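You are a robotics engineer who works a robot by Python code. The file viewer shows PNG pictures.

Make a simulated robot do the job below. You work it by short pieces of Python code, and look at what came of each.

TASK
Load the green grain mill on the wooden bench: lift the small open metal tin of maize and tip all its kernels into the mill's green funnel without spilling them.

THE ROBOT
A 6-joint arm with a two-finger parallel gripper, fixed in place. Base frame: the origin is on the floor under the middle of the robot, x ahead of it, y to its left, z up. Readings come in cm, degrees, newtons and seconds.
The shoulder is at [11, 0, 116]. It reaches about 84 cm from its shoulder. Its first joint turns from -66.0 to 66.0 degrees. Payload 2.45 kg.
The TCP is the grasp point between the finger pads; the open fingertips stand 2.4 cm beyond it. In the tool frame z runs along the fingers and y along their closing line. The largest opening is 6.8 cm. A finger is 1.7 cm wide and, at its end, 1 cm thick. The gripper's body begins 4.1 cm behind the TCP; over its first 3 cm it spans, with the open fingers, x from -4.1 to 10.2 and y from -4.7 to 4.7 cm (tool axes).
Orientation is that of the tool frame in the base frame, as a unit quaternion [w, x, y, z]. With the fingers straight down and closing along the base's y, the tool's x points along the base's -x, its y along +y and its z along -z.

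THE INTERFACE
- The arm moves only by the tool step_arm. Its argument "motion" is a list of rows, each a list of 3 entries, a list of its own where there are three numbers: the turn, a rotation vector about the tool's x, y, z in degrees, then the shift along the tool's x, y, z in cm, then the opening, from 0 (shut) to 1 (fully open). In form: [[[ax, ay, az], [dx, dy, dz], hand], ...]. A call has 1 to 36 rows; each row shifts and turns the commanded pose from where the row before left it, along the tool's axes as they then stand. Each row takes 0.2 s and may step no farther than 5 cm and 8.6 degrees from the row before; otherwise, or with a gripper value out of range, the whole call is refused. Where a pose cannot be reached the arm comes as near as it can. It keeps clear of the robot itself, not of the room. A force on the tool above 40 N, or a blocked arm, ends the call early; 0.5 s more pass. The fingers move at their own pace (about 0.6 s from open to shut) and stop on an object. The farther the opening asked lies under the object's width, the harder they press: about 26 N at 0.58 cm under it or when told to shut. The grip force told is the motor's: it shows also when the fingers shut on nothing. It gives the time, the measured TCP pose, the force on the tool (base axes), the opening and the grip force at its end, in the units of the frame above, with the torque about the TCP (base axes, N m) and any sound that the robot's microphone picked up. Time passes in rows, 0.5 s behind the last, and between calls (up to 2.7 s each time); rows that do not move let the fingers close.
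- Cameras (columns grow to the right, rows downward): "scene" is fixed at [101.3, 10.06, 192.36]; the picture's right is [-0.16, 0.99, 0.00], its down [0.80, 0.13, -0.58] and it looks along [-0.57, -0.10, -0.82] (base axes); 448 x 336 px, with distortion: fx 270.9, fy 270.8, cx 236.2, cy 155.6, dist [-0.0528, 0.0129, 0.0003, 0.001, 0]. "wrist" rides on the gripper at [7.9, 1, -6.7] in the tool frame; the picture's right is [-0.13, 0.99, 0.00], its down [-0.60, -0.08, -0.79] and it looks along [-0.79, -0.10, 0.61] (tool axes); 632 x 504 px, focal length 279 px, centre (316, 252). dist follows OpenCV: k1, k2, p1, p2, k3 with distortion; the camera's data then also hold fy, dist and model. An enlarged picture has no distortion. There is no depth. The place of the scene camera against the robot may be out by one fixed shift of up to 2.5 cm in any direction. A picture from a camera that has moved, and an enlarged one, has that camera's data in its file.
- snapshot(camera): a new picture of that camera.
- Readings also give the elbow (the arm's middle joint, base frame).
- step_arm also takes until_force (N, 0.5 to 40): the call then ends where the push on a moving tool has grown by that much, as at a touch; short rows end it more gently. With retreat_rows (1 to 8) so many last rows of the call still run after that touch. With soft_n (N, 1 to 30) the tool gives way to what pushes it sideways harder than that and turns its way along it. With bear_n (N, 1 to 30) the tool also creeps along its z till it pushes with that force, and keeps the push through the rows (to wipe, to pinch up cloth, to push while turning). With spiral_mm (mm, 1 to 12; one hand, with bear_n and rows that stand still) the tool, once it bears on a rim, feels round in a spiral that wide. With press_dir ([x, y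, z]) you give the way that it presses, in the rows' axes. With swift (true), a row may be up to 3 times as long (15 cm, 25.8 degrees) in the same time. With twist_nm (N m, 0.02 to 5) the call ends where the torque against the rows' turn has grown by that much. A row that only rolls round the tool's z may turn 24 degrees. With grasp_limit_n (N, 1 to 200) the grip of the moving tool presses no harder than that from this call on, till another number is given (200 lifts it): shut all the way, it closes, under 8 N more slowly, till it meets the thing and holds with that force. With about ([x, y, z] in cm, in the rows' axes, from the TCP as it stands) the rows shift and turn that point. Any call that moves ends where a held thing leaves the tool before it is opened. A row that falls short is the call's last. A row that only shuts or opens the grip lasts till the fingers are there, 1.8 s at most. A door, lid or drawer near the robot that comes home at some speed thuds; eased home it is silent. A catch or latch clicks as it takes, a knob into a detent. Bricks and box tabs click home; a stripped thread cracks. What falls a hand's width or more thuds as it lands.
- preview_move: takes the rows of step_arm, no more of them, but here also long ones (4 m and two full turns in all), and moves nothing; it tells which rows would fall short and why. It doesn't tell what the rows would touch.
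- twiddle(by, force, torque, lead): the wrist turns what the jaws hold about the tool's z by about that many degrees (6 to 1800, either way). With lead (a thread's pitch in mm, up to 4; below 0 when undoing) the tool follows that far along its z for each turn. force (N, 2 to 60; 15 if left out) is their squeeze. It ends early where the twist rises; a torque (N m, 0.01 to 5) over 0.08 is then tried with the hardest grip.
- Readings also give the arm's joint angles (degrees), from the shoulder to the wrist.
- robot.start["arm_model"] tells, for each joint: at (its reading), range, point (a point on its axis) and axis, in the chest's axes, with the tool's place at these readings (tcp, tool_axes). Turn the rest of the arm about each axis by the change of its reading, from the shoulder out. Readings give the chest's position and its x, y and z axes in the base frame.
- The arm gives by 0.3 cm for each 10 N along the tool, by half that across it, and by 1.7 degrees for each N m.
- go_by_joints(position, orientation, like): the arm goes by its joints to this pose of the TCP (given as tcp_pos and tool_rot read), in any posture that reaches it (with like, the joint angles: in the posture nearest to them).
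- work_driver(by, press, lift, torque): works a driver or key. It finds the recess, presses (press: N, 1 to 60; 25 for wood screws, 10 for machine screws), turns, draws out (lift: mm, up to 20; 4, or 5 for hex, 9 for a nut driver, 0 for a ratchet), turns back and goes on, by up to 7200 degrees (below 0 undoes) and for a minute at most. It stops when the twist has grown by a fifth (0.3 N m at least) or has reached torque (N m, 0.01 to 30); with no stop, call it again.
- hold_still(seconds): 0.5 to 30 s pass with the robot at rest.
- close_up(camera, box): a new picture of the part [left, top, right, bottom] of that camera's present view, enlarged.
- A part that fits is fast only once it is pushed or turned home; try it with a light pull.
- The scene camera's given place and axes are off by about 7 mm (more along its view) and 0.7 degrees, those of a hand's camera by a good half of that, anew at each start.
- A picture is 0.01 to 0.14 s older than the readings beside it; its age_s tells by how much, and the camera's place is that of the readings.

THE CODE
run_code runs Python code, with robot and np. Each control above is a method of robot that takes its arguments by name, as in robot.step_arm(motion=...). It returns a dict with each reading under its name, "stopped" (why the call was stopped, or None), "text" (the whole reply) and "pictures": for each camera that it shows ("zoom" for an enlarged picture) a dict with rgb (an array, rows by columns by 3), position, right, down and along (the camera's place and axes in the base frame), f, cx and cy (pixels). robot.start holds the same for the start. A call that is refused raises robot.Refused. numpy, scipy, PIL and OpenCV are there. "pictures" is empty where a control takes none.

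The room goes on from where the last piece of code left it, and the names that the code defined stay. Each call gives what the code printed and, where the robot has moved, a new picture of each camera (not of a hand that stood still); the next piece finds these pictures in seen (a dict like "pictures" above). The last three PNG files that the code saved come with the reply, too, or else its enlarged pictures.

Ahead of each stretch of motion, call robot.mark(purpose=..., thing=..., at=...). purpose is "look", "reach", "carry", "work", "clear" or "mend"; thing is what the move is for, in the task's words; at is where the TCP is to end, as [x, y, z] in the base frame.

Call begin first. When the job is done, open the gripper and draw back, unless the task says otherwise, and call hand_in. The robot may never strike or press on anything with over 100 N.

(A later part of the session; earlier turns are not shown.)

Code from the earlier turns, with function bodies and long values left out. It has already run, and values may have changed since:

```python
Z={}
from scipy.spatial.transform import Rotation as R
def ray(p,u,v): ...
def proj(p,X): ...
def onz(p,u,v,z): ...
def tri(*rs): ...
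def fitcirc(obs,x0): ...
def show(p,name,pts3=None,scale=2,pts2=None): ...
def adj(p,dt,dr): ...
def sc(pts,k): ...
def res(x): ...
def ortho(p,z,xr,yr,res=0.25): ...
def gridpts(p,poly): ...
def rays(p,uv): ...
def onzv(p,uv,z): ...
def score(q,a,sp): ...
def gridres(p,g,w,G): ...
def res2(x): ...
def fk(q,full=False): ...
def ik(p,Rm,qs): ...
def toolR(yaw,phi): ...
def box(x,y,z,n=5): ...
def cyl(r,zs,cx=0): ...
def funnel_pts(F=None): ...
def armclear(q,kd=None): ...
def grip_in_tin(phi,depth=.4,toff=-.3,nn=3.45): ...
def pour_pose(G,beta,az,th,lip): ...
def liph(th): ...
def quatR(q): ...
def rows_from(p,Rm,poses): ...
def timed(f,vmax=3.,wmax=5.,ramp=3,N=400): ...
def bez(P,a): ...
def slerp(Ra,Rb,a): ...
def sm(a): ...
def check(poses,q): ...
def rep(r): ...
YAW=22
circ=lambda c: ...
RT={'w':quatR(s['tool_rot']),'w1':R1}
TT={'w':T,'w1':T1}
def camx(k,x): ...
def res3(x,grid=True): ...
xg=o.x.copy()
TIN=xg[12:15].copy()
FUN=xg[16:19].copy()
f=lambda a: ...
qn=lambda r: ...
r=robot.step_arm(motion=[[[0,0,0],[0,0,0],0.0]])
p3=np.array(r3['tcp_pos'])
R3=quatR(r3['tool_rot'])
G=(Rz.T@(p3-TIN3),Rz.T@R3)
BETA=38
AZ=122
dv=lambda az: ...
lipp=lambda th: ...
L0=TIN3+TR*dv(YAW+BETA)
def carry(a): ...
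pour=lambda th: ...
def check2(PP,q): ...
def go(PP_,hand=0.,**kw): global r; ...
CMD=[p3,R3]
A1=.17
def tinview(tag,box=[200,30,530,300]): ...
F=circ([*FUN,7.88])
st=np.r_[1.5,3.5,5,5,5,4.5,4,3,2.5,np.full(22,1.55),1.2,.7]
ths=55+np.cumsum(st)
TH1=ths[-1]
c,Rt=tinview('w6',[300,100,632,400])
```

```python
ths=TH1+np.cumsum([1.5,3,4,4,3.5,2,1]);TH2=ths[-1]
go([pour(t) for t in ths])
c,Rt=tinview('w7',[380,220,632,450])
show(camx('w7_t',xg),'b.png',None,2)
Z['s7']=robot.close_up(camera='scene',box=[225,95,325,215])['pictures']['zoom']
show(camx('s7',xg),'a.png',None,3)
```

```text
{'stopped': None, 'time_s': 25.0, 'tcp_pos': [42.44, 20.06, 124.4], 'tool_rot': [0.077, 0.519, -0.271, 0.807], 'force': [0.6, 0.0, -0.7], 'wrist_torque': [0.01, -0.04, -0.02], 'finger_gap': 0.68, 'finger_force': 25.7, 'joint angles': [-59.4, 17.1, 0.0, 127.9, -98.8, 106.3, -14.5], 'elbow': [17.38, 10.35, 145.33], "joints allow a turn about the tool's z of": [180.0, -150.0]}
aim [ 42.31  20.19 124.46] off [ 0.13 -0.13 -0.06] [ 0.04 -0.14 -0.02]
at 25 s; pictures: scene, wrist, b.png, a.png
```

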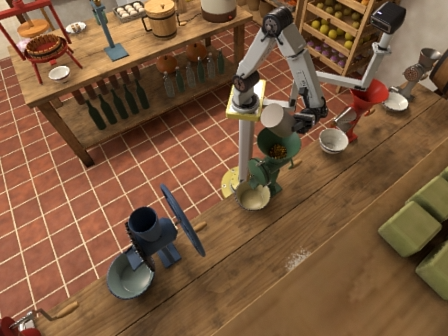

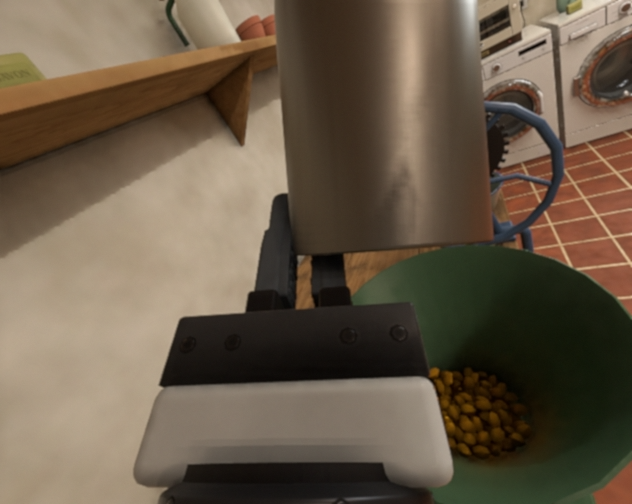

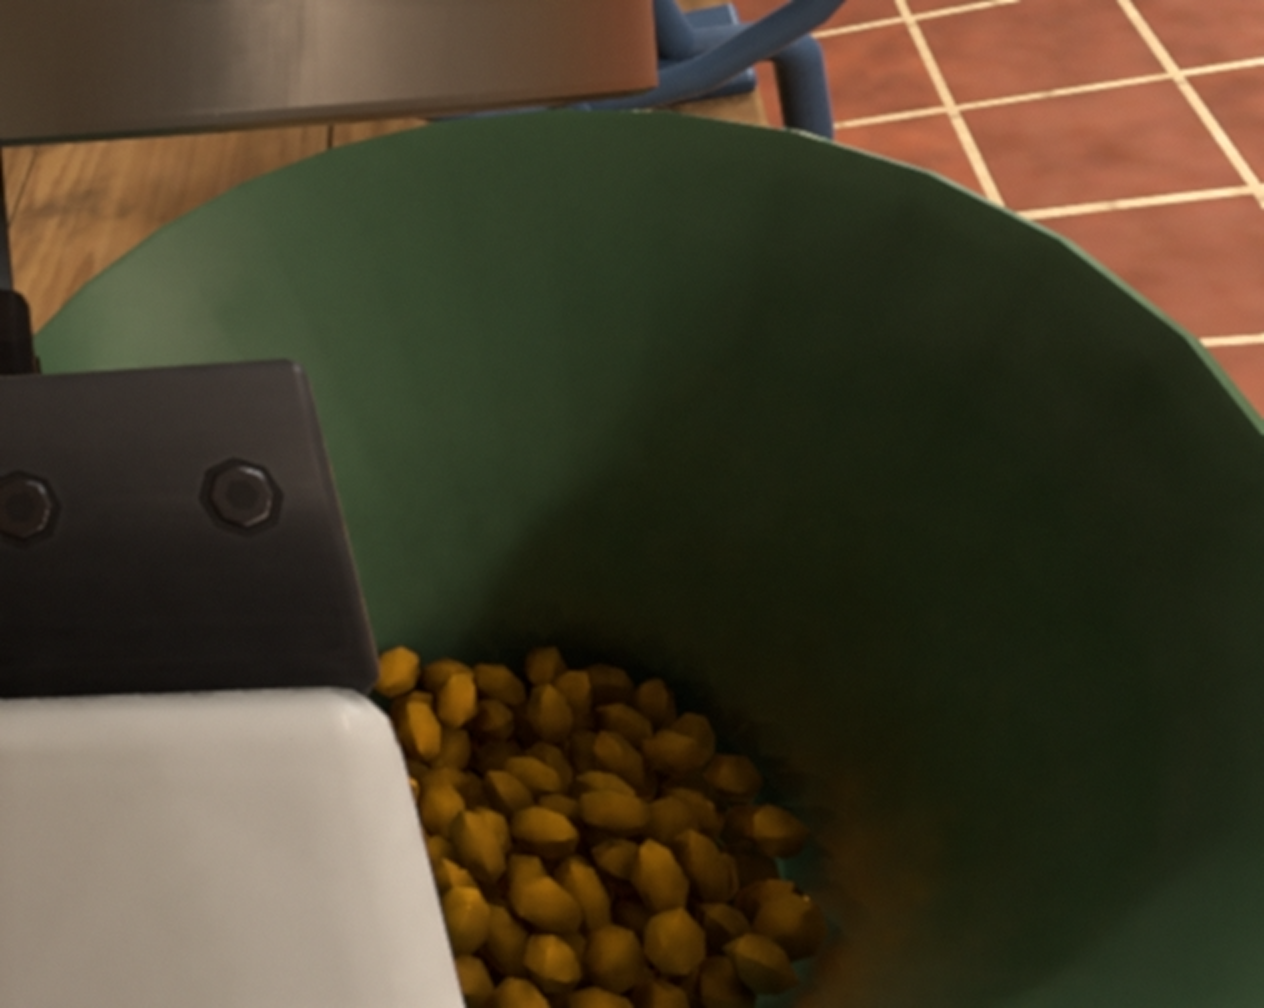

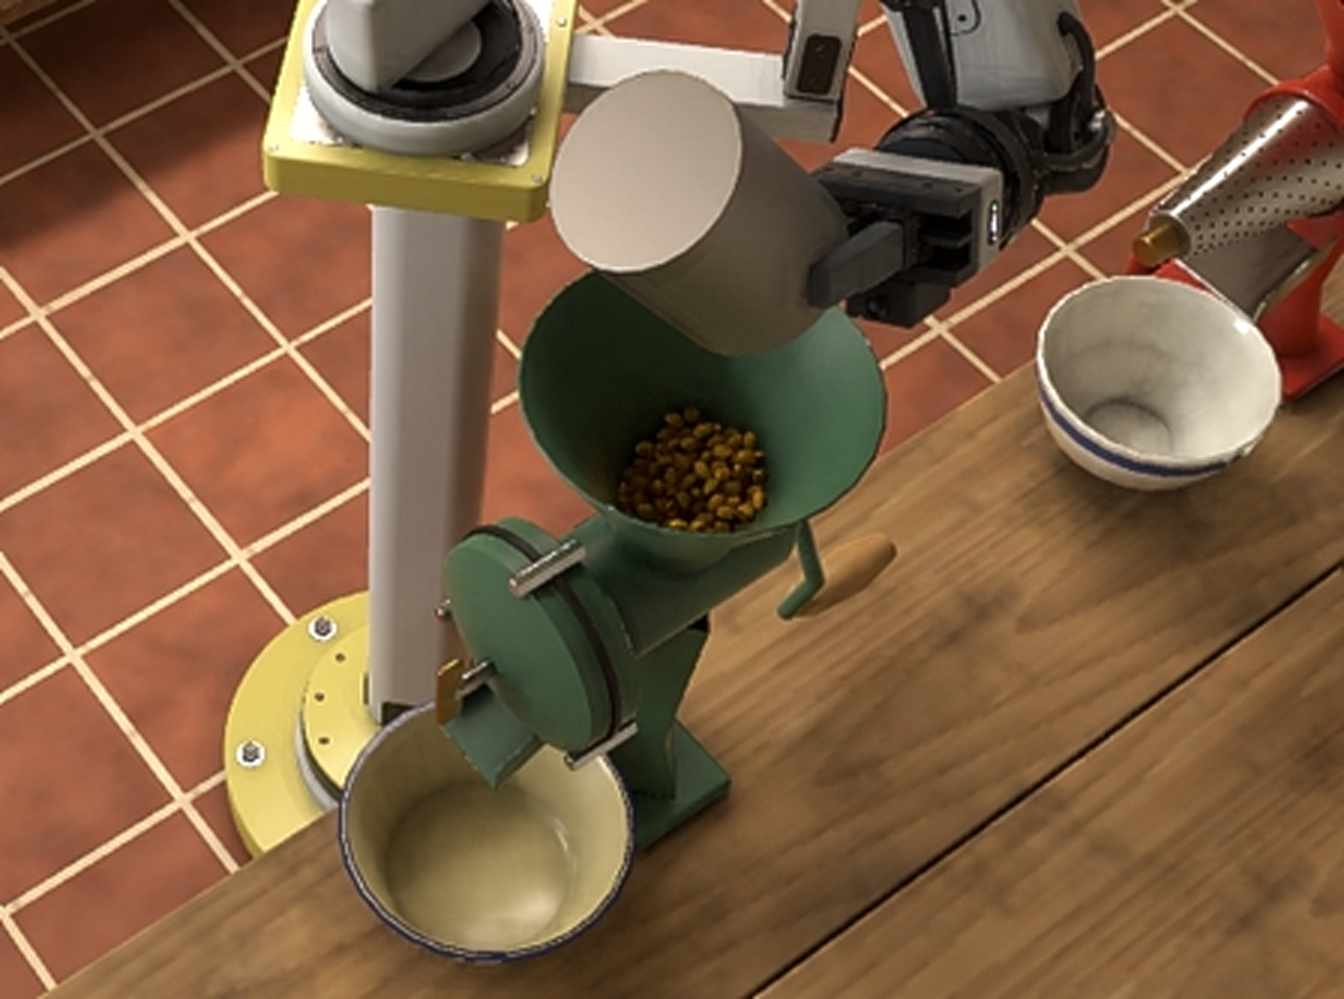

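```python
La=lipp(TH2);Lb=L0+[0,0,1.2]
def back(a):
    L=bez([La,La+[8,-2,4],[68,11,130],Lb+[-1,0,16],Lb],a)
    th=TH2*(1-np.clip(a/.72,0,1))**1.25
    az=AZ+(YAW+BETA-AZ)*sm((a-.15)/.75)
    return pour_pose(G,BETA,az,th,L)
PB=timed(back,3.6,7.2);print(len(PB));q=check2(PB,qn(r))
print(robot.preview_move(motion=rows_from(*CMD,[(a[0],a[1],0) for a in PB]))['text'])
```

```text
35
[ 42.5  20.1 124.6] tilt 143 [-59.  16. 128. -98. 106. -15.] e0.00 arm 7.3 hand 2.7 tin 7.6
[ 43.   19.8 125.1] tilt 140 [-59.  15. 127. -97. 103. -15.] e0.00 arm 7.5 hand 3.4 tin 7.6
[ 44.   19.2 125.8] tilt 135 [-57.  12. 126. -96.  98. -17.] e0.00 arm 8.1 hand 4.6 tin 7.4
[ 45.3  18.6 126.6] tilt 128 [-55.   9. 124. -93.  93. -18.] e0.00 arm 9.1 hand 6.2 tin 7.2
[ 46.6  17.9 127.4] tilt 122 [-53.   6. 122. -90.  87. -20.] e0.00 arm 10.4 hand 7.8 tin 7.2
[ 48.   17.1 128.1] tilt 116 [-50.   4. 120. -87.  81. -23.] e0.00 arm 11.9 hand 9.4 tin 7.2
[ 49.5  16.4 128.6] tilt 110 [-47.   3. 117. -83.  76. -25.] e0.00 arm 13.6 hand 10.3 tin 7.4
[ 51.   15.7 129.1] tilt 104 [-44.   2. 114. -79.  71. -29.] e0.00 arm 15.4 hand 11.1 tin 7.6
[ 52.6  15.  129.4] tilt 98 [-40.   2. 111. -73.  66. -33.] e0.00 arm 17.2 hand 11.5 tin 8.0
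[ 54.2  14.2 129.6] tilt 92 [-37.   3. 107. -67.  62. -37.] e0.00 arm 18.9 hand 11.9 tin 8.4
[ 55.9  13.5 129.7] tilt 86 [-33.   4. 103. -60.  60. -41.] e0.00 arm 20.5 hand 12.4 tin 9.0
[ 57.5  12.8 129.6] tilt 80 [-30.   6.  99. -53.  58. -45.] e0.00 arm 21.6 hand 13.0 tin 9.5
[ 59.1  12.1 129.4] tilt 74 [-26.   8.  95. -45.  57. -49.] e0.00 arm 22.0 hand 13.7 tin 10.2
[ 60.7  11.4 129.1] tilt 68 [-23.  11.  90. -38.  57. -52.] e0.00 arm 21.8 hand 14.4 tin 10.8
[ 62.2  10.7 128.6] tilt 63 [-20.  14.  86. -31.  57. -55.] e0.00 arm 21.4 hand 15.2 tin 11.5
[ 63.7  10.1 128. ] tilt 57 [-18.  17.  82. -25.  58. -56.] e0.00 arm 21.0 hand 16.0 tin 12.2
[ 65.1   9.5 127.3] tilt 52 [-15.  19.  79. -19.  59. -57.] e0.00 arm 20.6 hand 16.8 tin 12.9
[ 66.4   8.9 126.4] tilt 46 [-13.  22.  76. -14.  59. -57.] e0.00 arm 20.1 hand 17.4 tin 13.5
[ 67.7   8.5 125.4] tilt 41 [-11.  25.  73.  -8.  59. -57.] e0.00 arm 19.7 hand 17.8 tin 14.1
[ 68.9   8.1 124.2] tilt 36 [ -9.  27.  71.  -3.  58. -56.] e0.00 arm 19.2 hand 17.8 tin 14.8
[ 70.    7.7 122.9] tilt 31 [ -7.  30.  70.   1.  57. -55.] e0.00 arm 18.8 hand 17.6 tin 15.1
[ 71.    7.5 121.5] tilt 26 [ -6.  32.  69.   6.  55. -54.] e0.00 arm 18.4 hand 17.3 tin 15.1
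[ 72.1   7.4 120. ] tilt 21 [ -4.  33.  69.  11.  52. -53.] e0.00 arm 18.1 hand 16.9 tin 15.3
[ 73.    7.3 118.3] tilt 16 [ -4.  35.  70.  15.  49. -52.] e0.00 arm 17.7 hand 16.5 tin 15.6
[ 74.    7.4 116.6] tilt 11 [ -3.  37.  71.  20.  45. -52.] e0.00 arm 17.3 hand 16.0 tin 16.1
[ 75.    7.5 114.6] tilt 7 [ -2.  39.  71.  25.  41. -52.] e0.00 arm 16.8 hand 15.5 tin 16.8
[ 75.9   7.8 112.5] tilt 3 [ -2.  42.  72.  31.  36. -53.] e0.00 arm 16.0 hand 14.8 tin 17.8
[ 77.    8.1 110.2] tilt 0 [ -2.  44.  72.  36.  32. -54.] e0.00 arm 14.4 hand 14.0 tin 19.1
[ 78.2   8.5 107.5] tilt 0 [ -3.  48.  70.  34.  28. -49.] e0.00 arm 12.7 hand 13.7 tin 20.5
[ 79.4   8.9 104.5] tilt 0 [ -4.  53.  67.  32.  25. -45.] e0.00 arm 11.0 hand 13.7 tin 21.7
[ 80.4   9.3 101.3] tilt 0 [ -5.  58.  64.  31.  22. -43.] e0.00 arm 9.2 hand 14.3 tin 22.9
[81.4  9.5 97.9] tilt 0 [ -5.  63.  59.  32.  21. -43.] e0.00 arm 7.5 hand 15.3 tin 24.2
[82.   9.7 95. ] tilt 0 [ -5.  68.  56.  33.  20. -44.] e0.00 arm 5.7 hand 15.8 tin 25.2
[82.2  9.7 93.3] tilt 0 [ -5.  71.  54.  34.  20. -45.] e0.00 arm 4.7 hand 15.7 tin 25.8
[82.2  9.7 92.7] tilt 0 [ -5.  71.  53.  34.  20. -46.] e0.00 arm 4.4 hand 15.7 tin 26.0
every row is in reach
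at 25 s; pictures: scene, wrist
```

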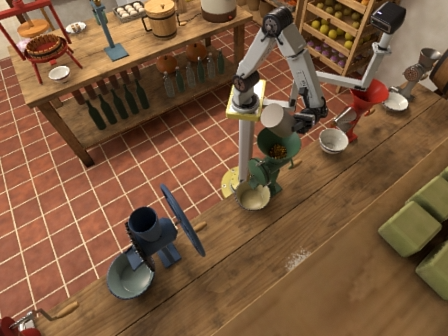

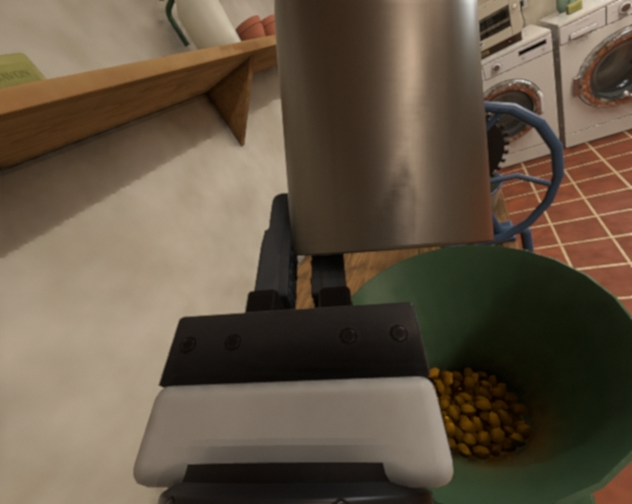

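```python
robot.mark(purpose='carry',thing='emptied metal tin back to its place on the bench',at=p3.round(1).tolist())
go(PB)
c,Rt=tinview('w8');show(camx('w8_t',xg),'b.png',cyl(4,[0,-4])@Rt.T+c,2)
Z['s8']=robot.close_up(camera='scene',box=[215,240,290,296])['pictures']['zoom']
p=dict(Z['s8']);p['rgb']=(255*(p['rgb']/255.)**.6).astype(np.uint8);show(p,'a.png',None,3)
```

```text
{'stopped': None, 'time_s': 32.4, 'tcp_pos': [82.36, 9.77, 92.45], 'tool_rot': [0.337, -0.181, 0.922, 0.067], 'force': [0.5, -0.2, -0.4], 'wrist_torque': [-0.06, -0.01, -0.02], 'finger_gap': 0.66, 'finger_force': 25.8, 'joint angles': [-5.1, 71.9, 0.0, 52.5, 34.2, 20.0, -45.8], 'elbow': [41.73, 2.67, 123.1], "joints allow a turn about the tool's z of": [220.0, -120.0]}
aim [82.2   9.73 92.7 ] off [ 0.16  0.04 -0.25] [-0.24  0.21  0.11]
at 32 s; pictures: scene, wrist, b.png, a.png
```

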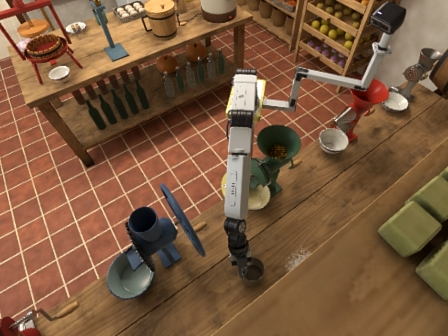

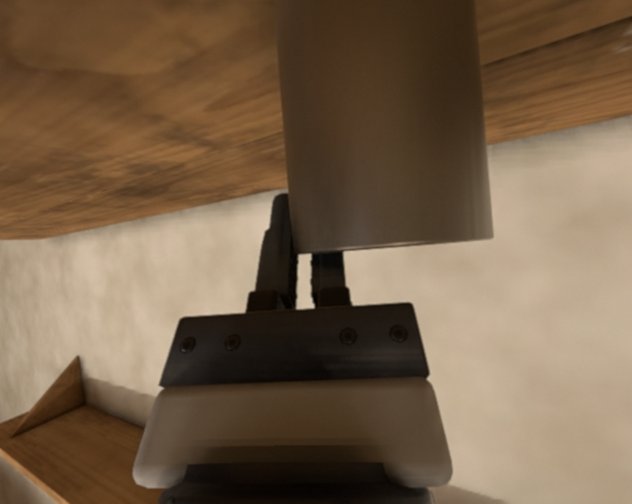

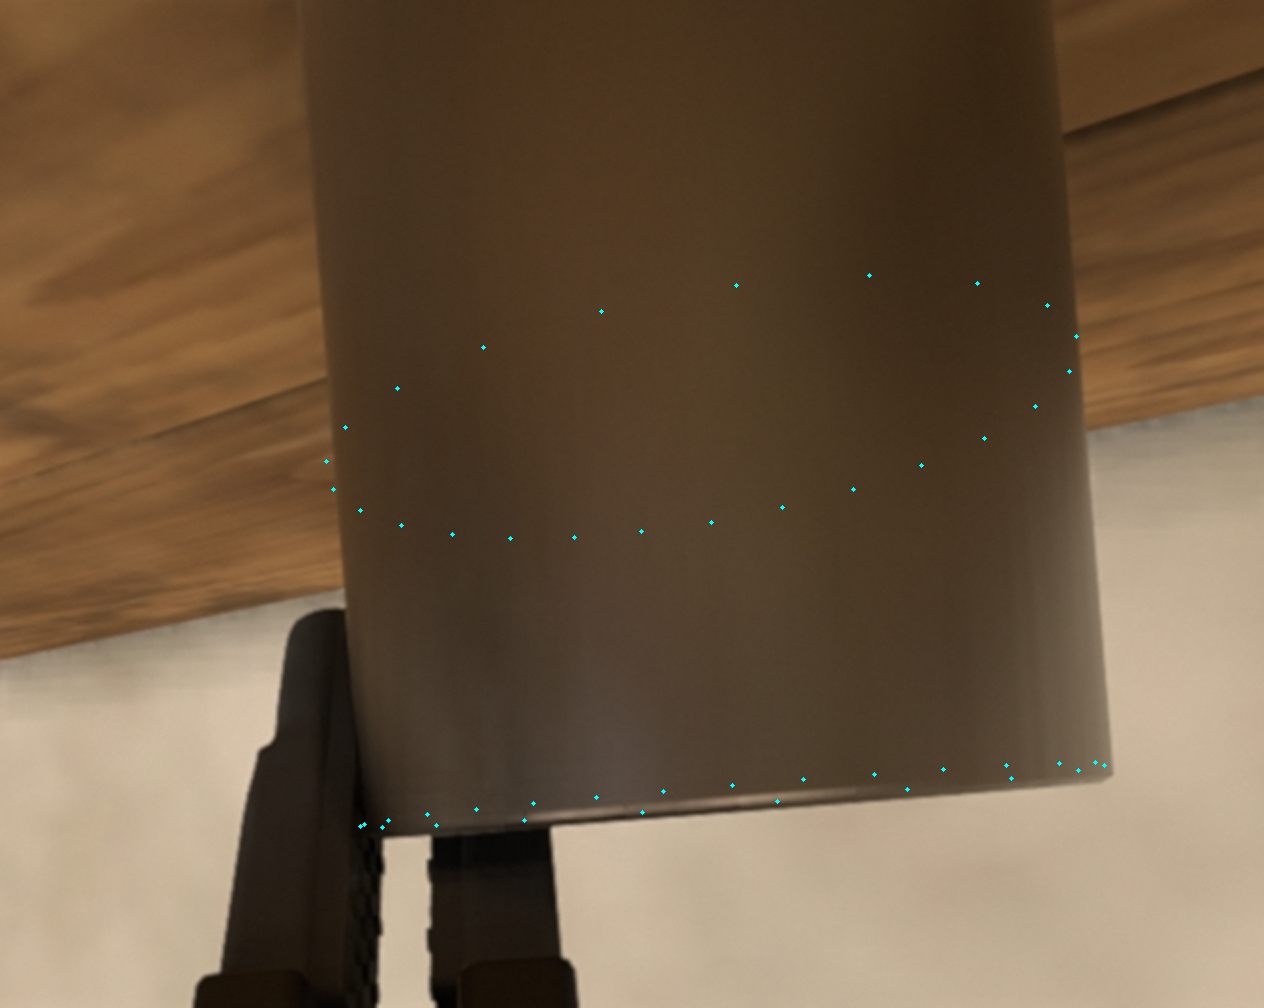

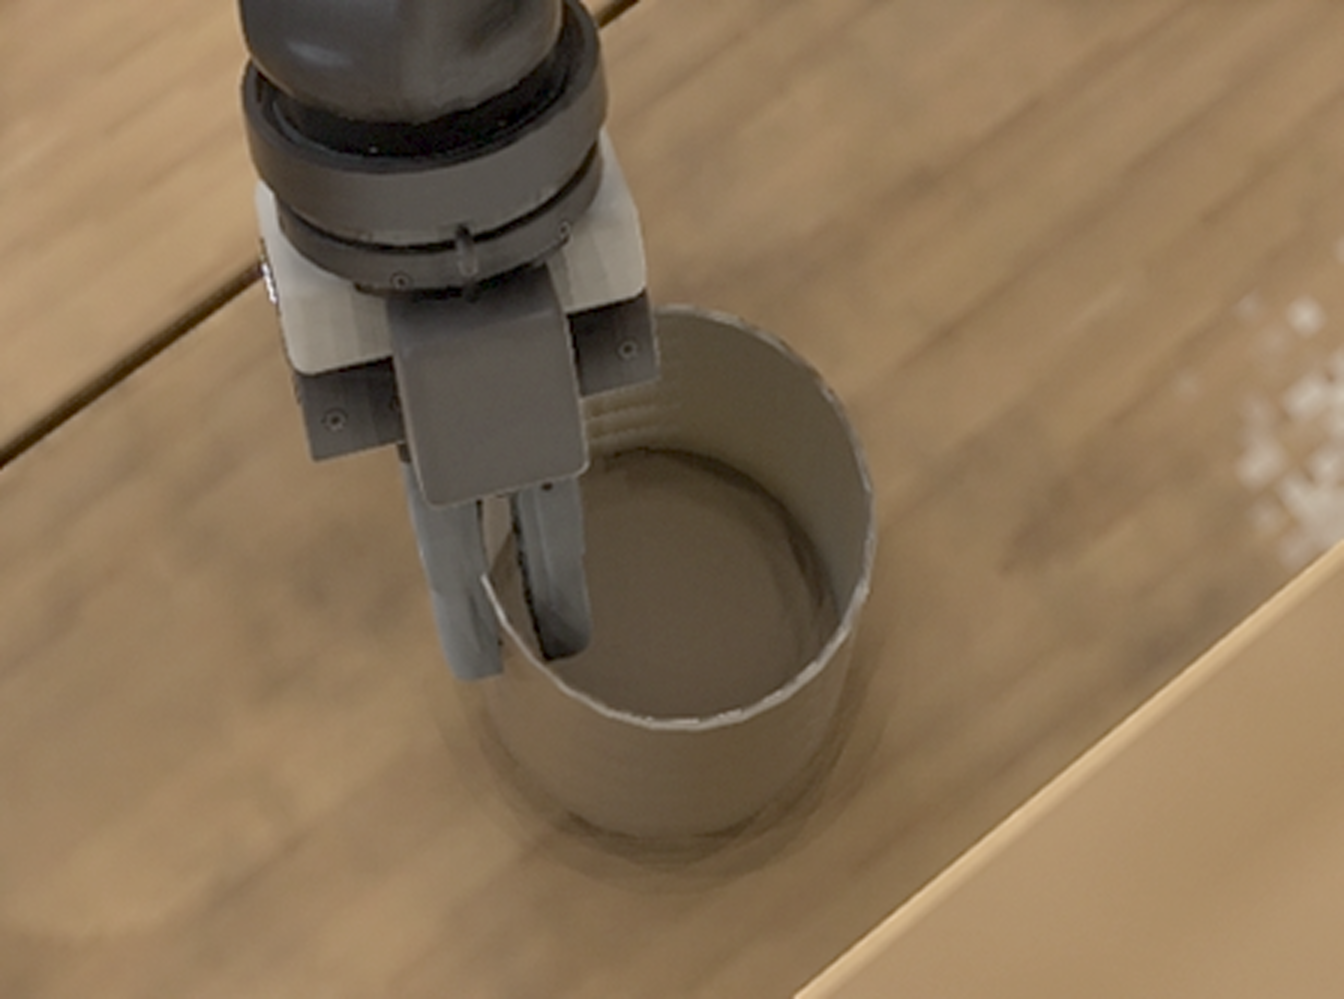

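```python
dn=quatR(r['tool_rot']).T@np.array([0,0,-1.])
r=robot.step_arm(motion=[[[0,0,0],(dn*d).round(4).tolist(),0.] for d in(.3,.3,.2,.15,.15)],until_force=3);rep(r)
```

```text
{'stopped': None, 'time_s': 33.8, 'tcp_pos': [82.25, 9.85, 91.55], 'tool_rot': [0.336, -0.182, 0.922, 0.068], 'force': [0.0, -0.5, 1.8], 'wrist_torque': [-0.04, 0.13, -0.01], 'finger_gap': 0.66, 'finger_force': 26.2, 'joint angles': [-5.1, 73.1, 0.0, 51.8, 35.0, 19.6, -46.5], 'elbow': [42.02, 2.87, 122.39], "joints allow a turn about the tool's z of": [220.0, -120.0]}
at 34 s; pictures: scene, wrist
```

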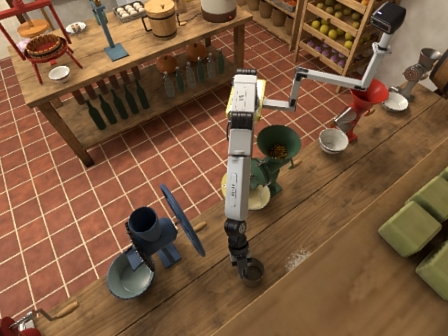

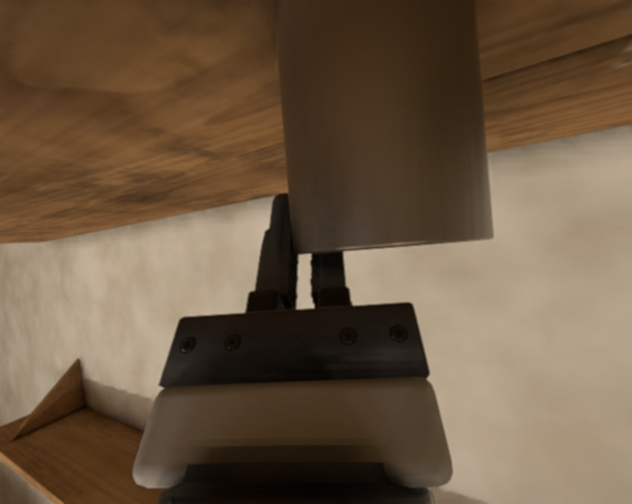

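```python
pc=np.array(r['tcp_pos']);Rc=quatR(r['tool_rot'])
pe=pc-16*Rc[:,2]+[0,0,2]
def f(a):
    p=bez([pc,pc-7*Rc[:,2]+[0,0,1],pe],a);return p,Rc,.5+.5*sm((np.linalg.norm(p-pc)-7)/8)
poses=[(pc,Rc,.5)]+timed(f,3,5);check(poses,qn(r))
robot.mark(purpose='clear',thing='emptied metal tin',at=pe.round(1).tolist())
r=robot.step_arm(motion=rows_from(pc,Rc,poses));rep(r)
for nm,bx in(('a',[215,240,290,296]),('b',[225,110,335,215]),('c',[150,130,380,320])):
    p=robot.close_up(camera='scene',box=bx)['pictures']['zoom'];p['rgb']=(255*(p['rgb']/255.)**.7).astype(np.uint8)
    show(adj(p,xg[:3],xg[3:6]),nm+'.png',circ([*TIN,4]) if nm=='a' else None,3)
```

```text
[82.2  9.8 91.6] [ -5.  73.  51.  35.  20. -46.] e0.00 arm 3.8 hand 15.7
[82.   9.7 91.9] [ -5.  72.  53.  35.  20. -47.] e0.00 arm 4.2 hand 15.6
[81.2  9.4 93.1] [ -5.  69.  57.  38.  19. -50.] e0.00 arm 5.3 hand 15.2
[79.9  8.9 95.1] [ -4.  64.  64.  41.  18. -53.] e0.00 arm 6.9 hand 14.6
[78.3  8.2 97.5] [ -4.  58.  71.  44.  17. -57.] e0.00 arm 8.0 hand 13.1
[76.7  7.6 99.9] [ -3.  53.  77.  45.  17. -59.] e0.00 arm 9.1 hand 11.9
[ 75.1   6.9 102.2] [ -3.  47.  82.  46.  18. -60.] e0.00 arm 10.0 hand 11.1
[ 73.8   6.3 104.2] [ -2.  43.  85.  46.  18. -60.] e0.00 arm 10.7 hand 10.5
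[ 73.    6.  105.4] [ -2.  41.  88.  45.  19. -60.] e0.00 arm 11.2 hand 10.2
[ 72.7   5.9 105.8] [ -2.  40.  88.  45.  19. -59.] e0.00 arm 11.3 hand 10.1
{'stopped': None, 'time_s': 36.4, 'tcp_pos': [72.53, 6.04, 105.62], 'tool_rot': [0.338, -0.18, 0.921, 0.068], 'force': [-0.3, -0.5, -0.9], 'wrist_torque': [-0.02, -0.01, 0.0], 'finger_gap': 6.79, 'finger_force': 0.0, 'joint angles': [-1.8, 39.9, 0.0, 89.1, 47.0, 18.1, -61.3], 'elbow': [33.52, 0.77, 138.62], "joints allow a turn about the tool's z of": [230.0, -110.0]}
at 36 s; pictures: scene, wrist, a.png, b.png, c.png
```

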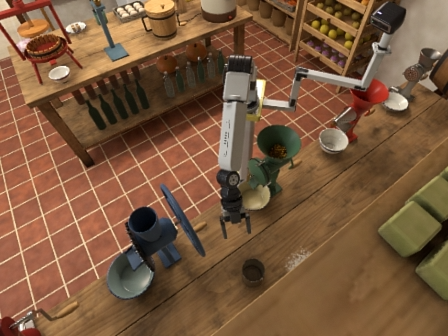

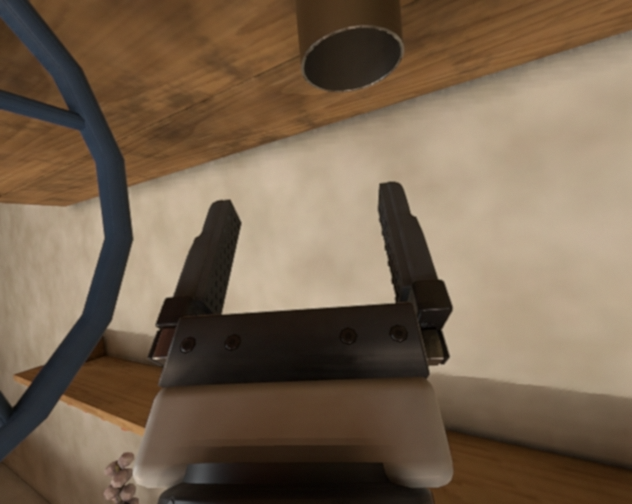

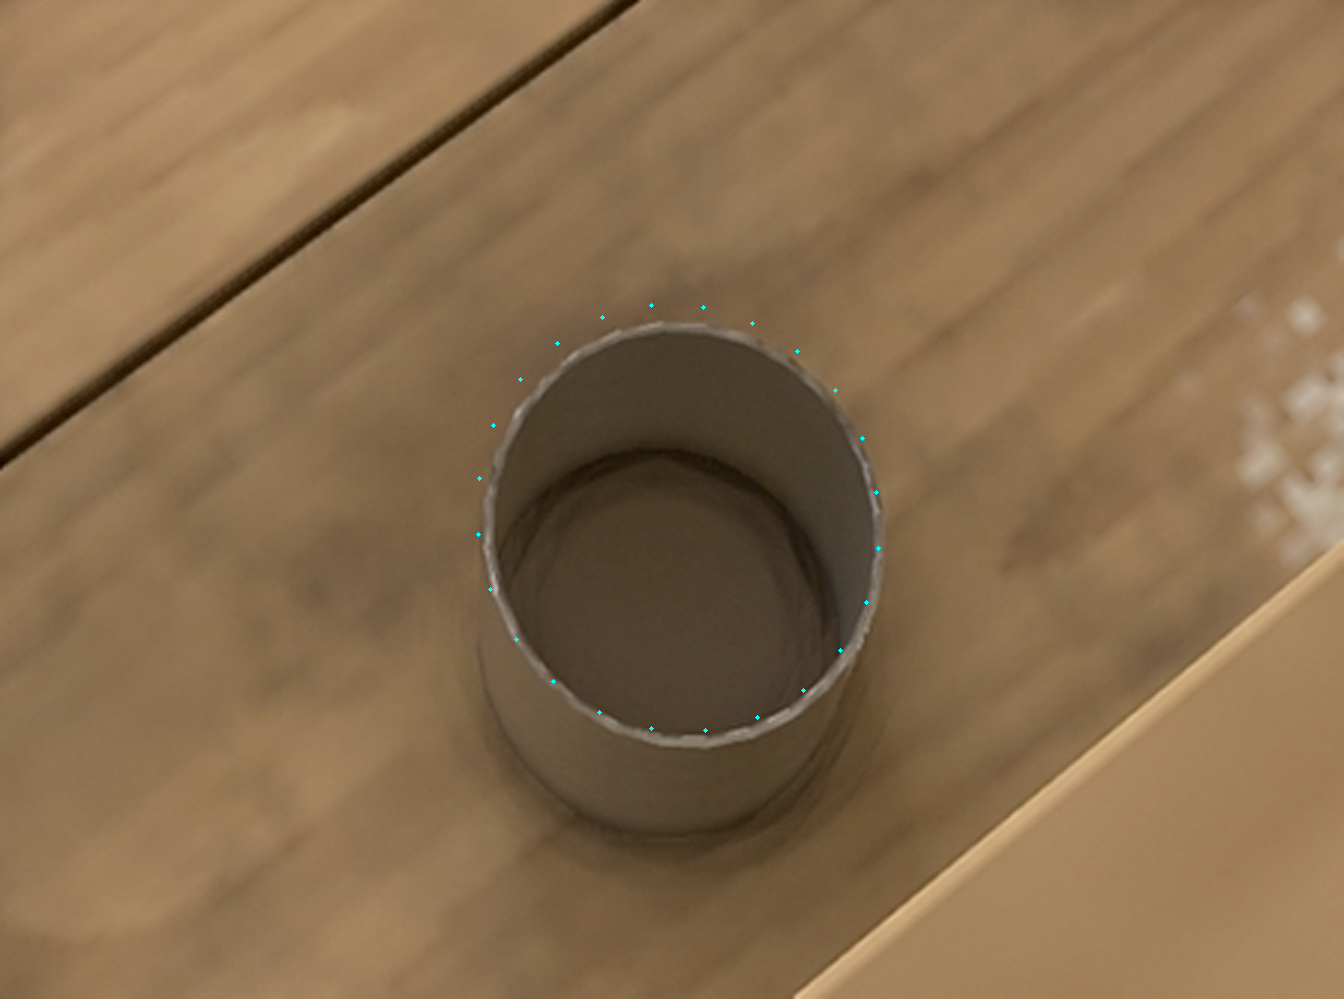

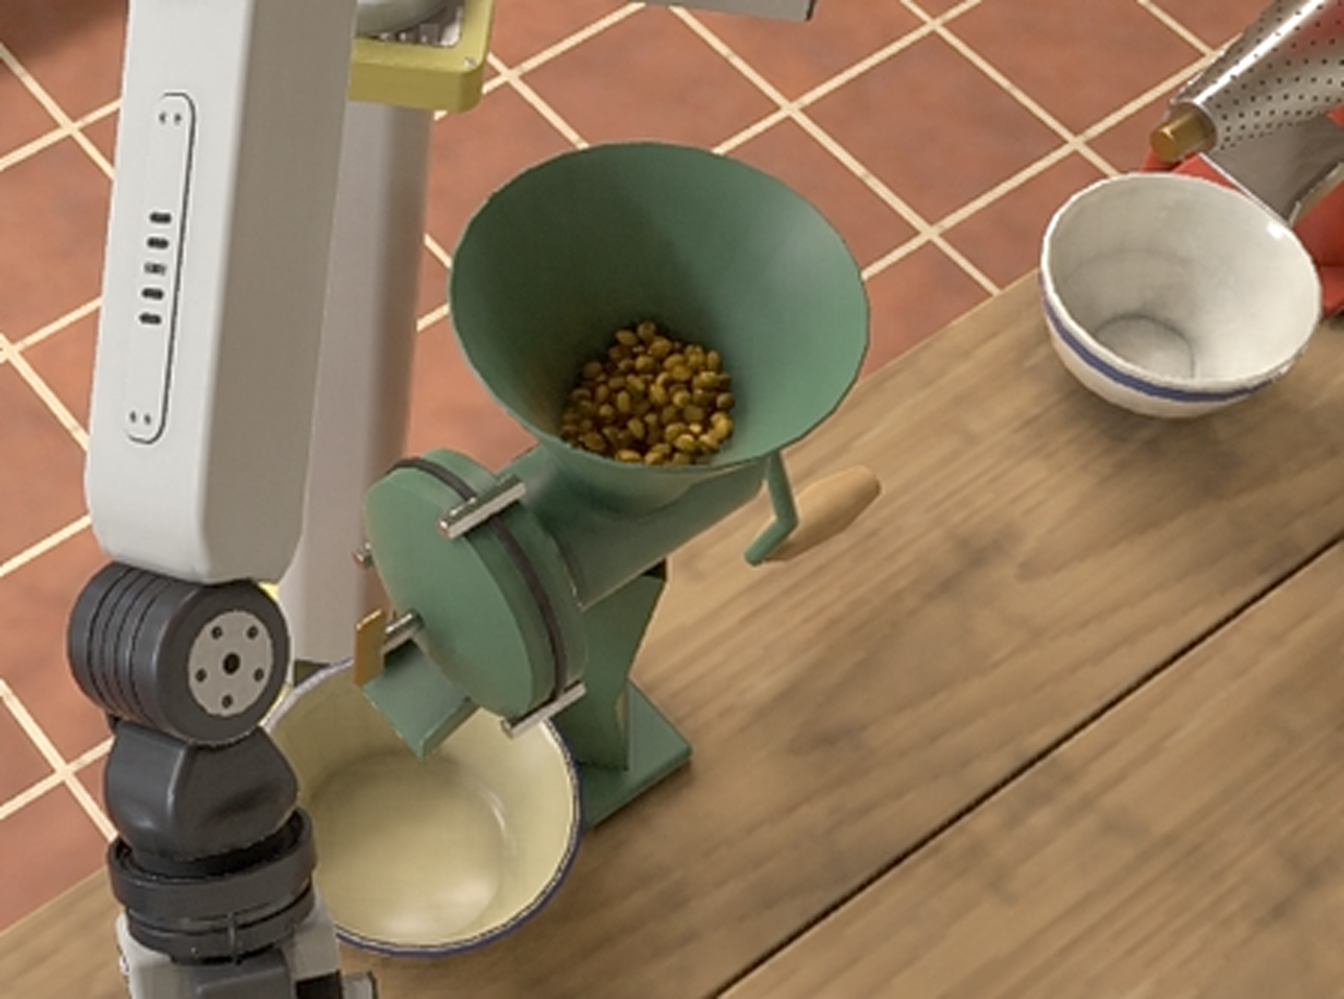

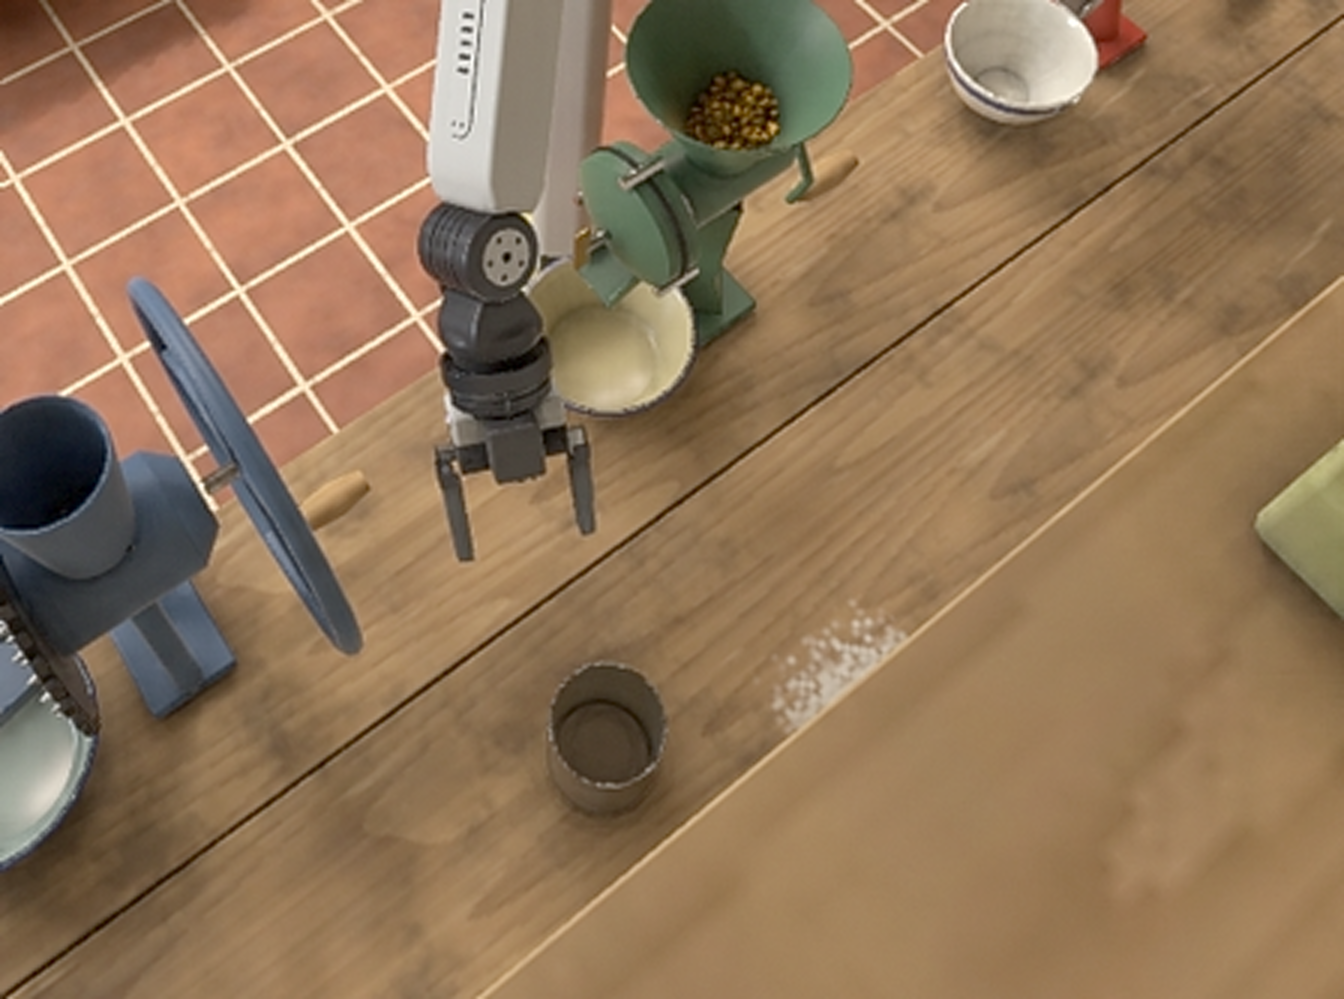

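Request:
hand_in()

```text
Handed in.
```

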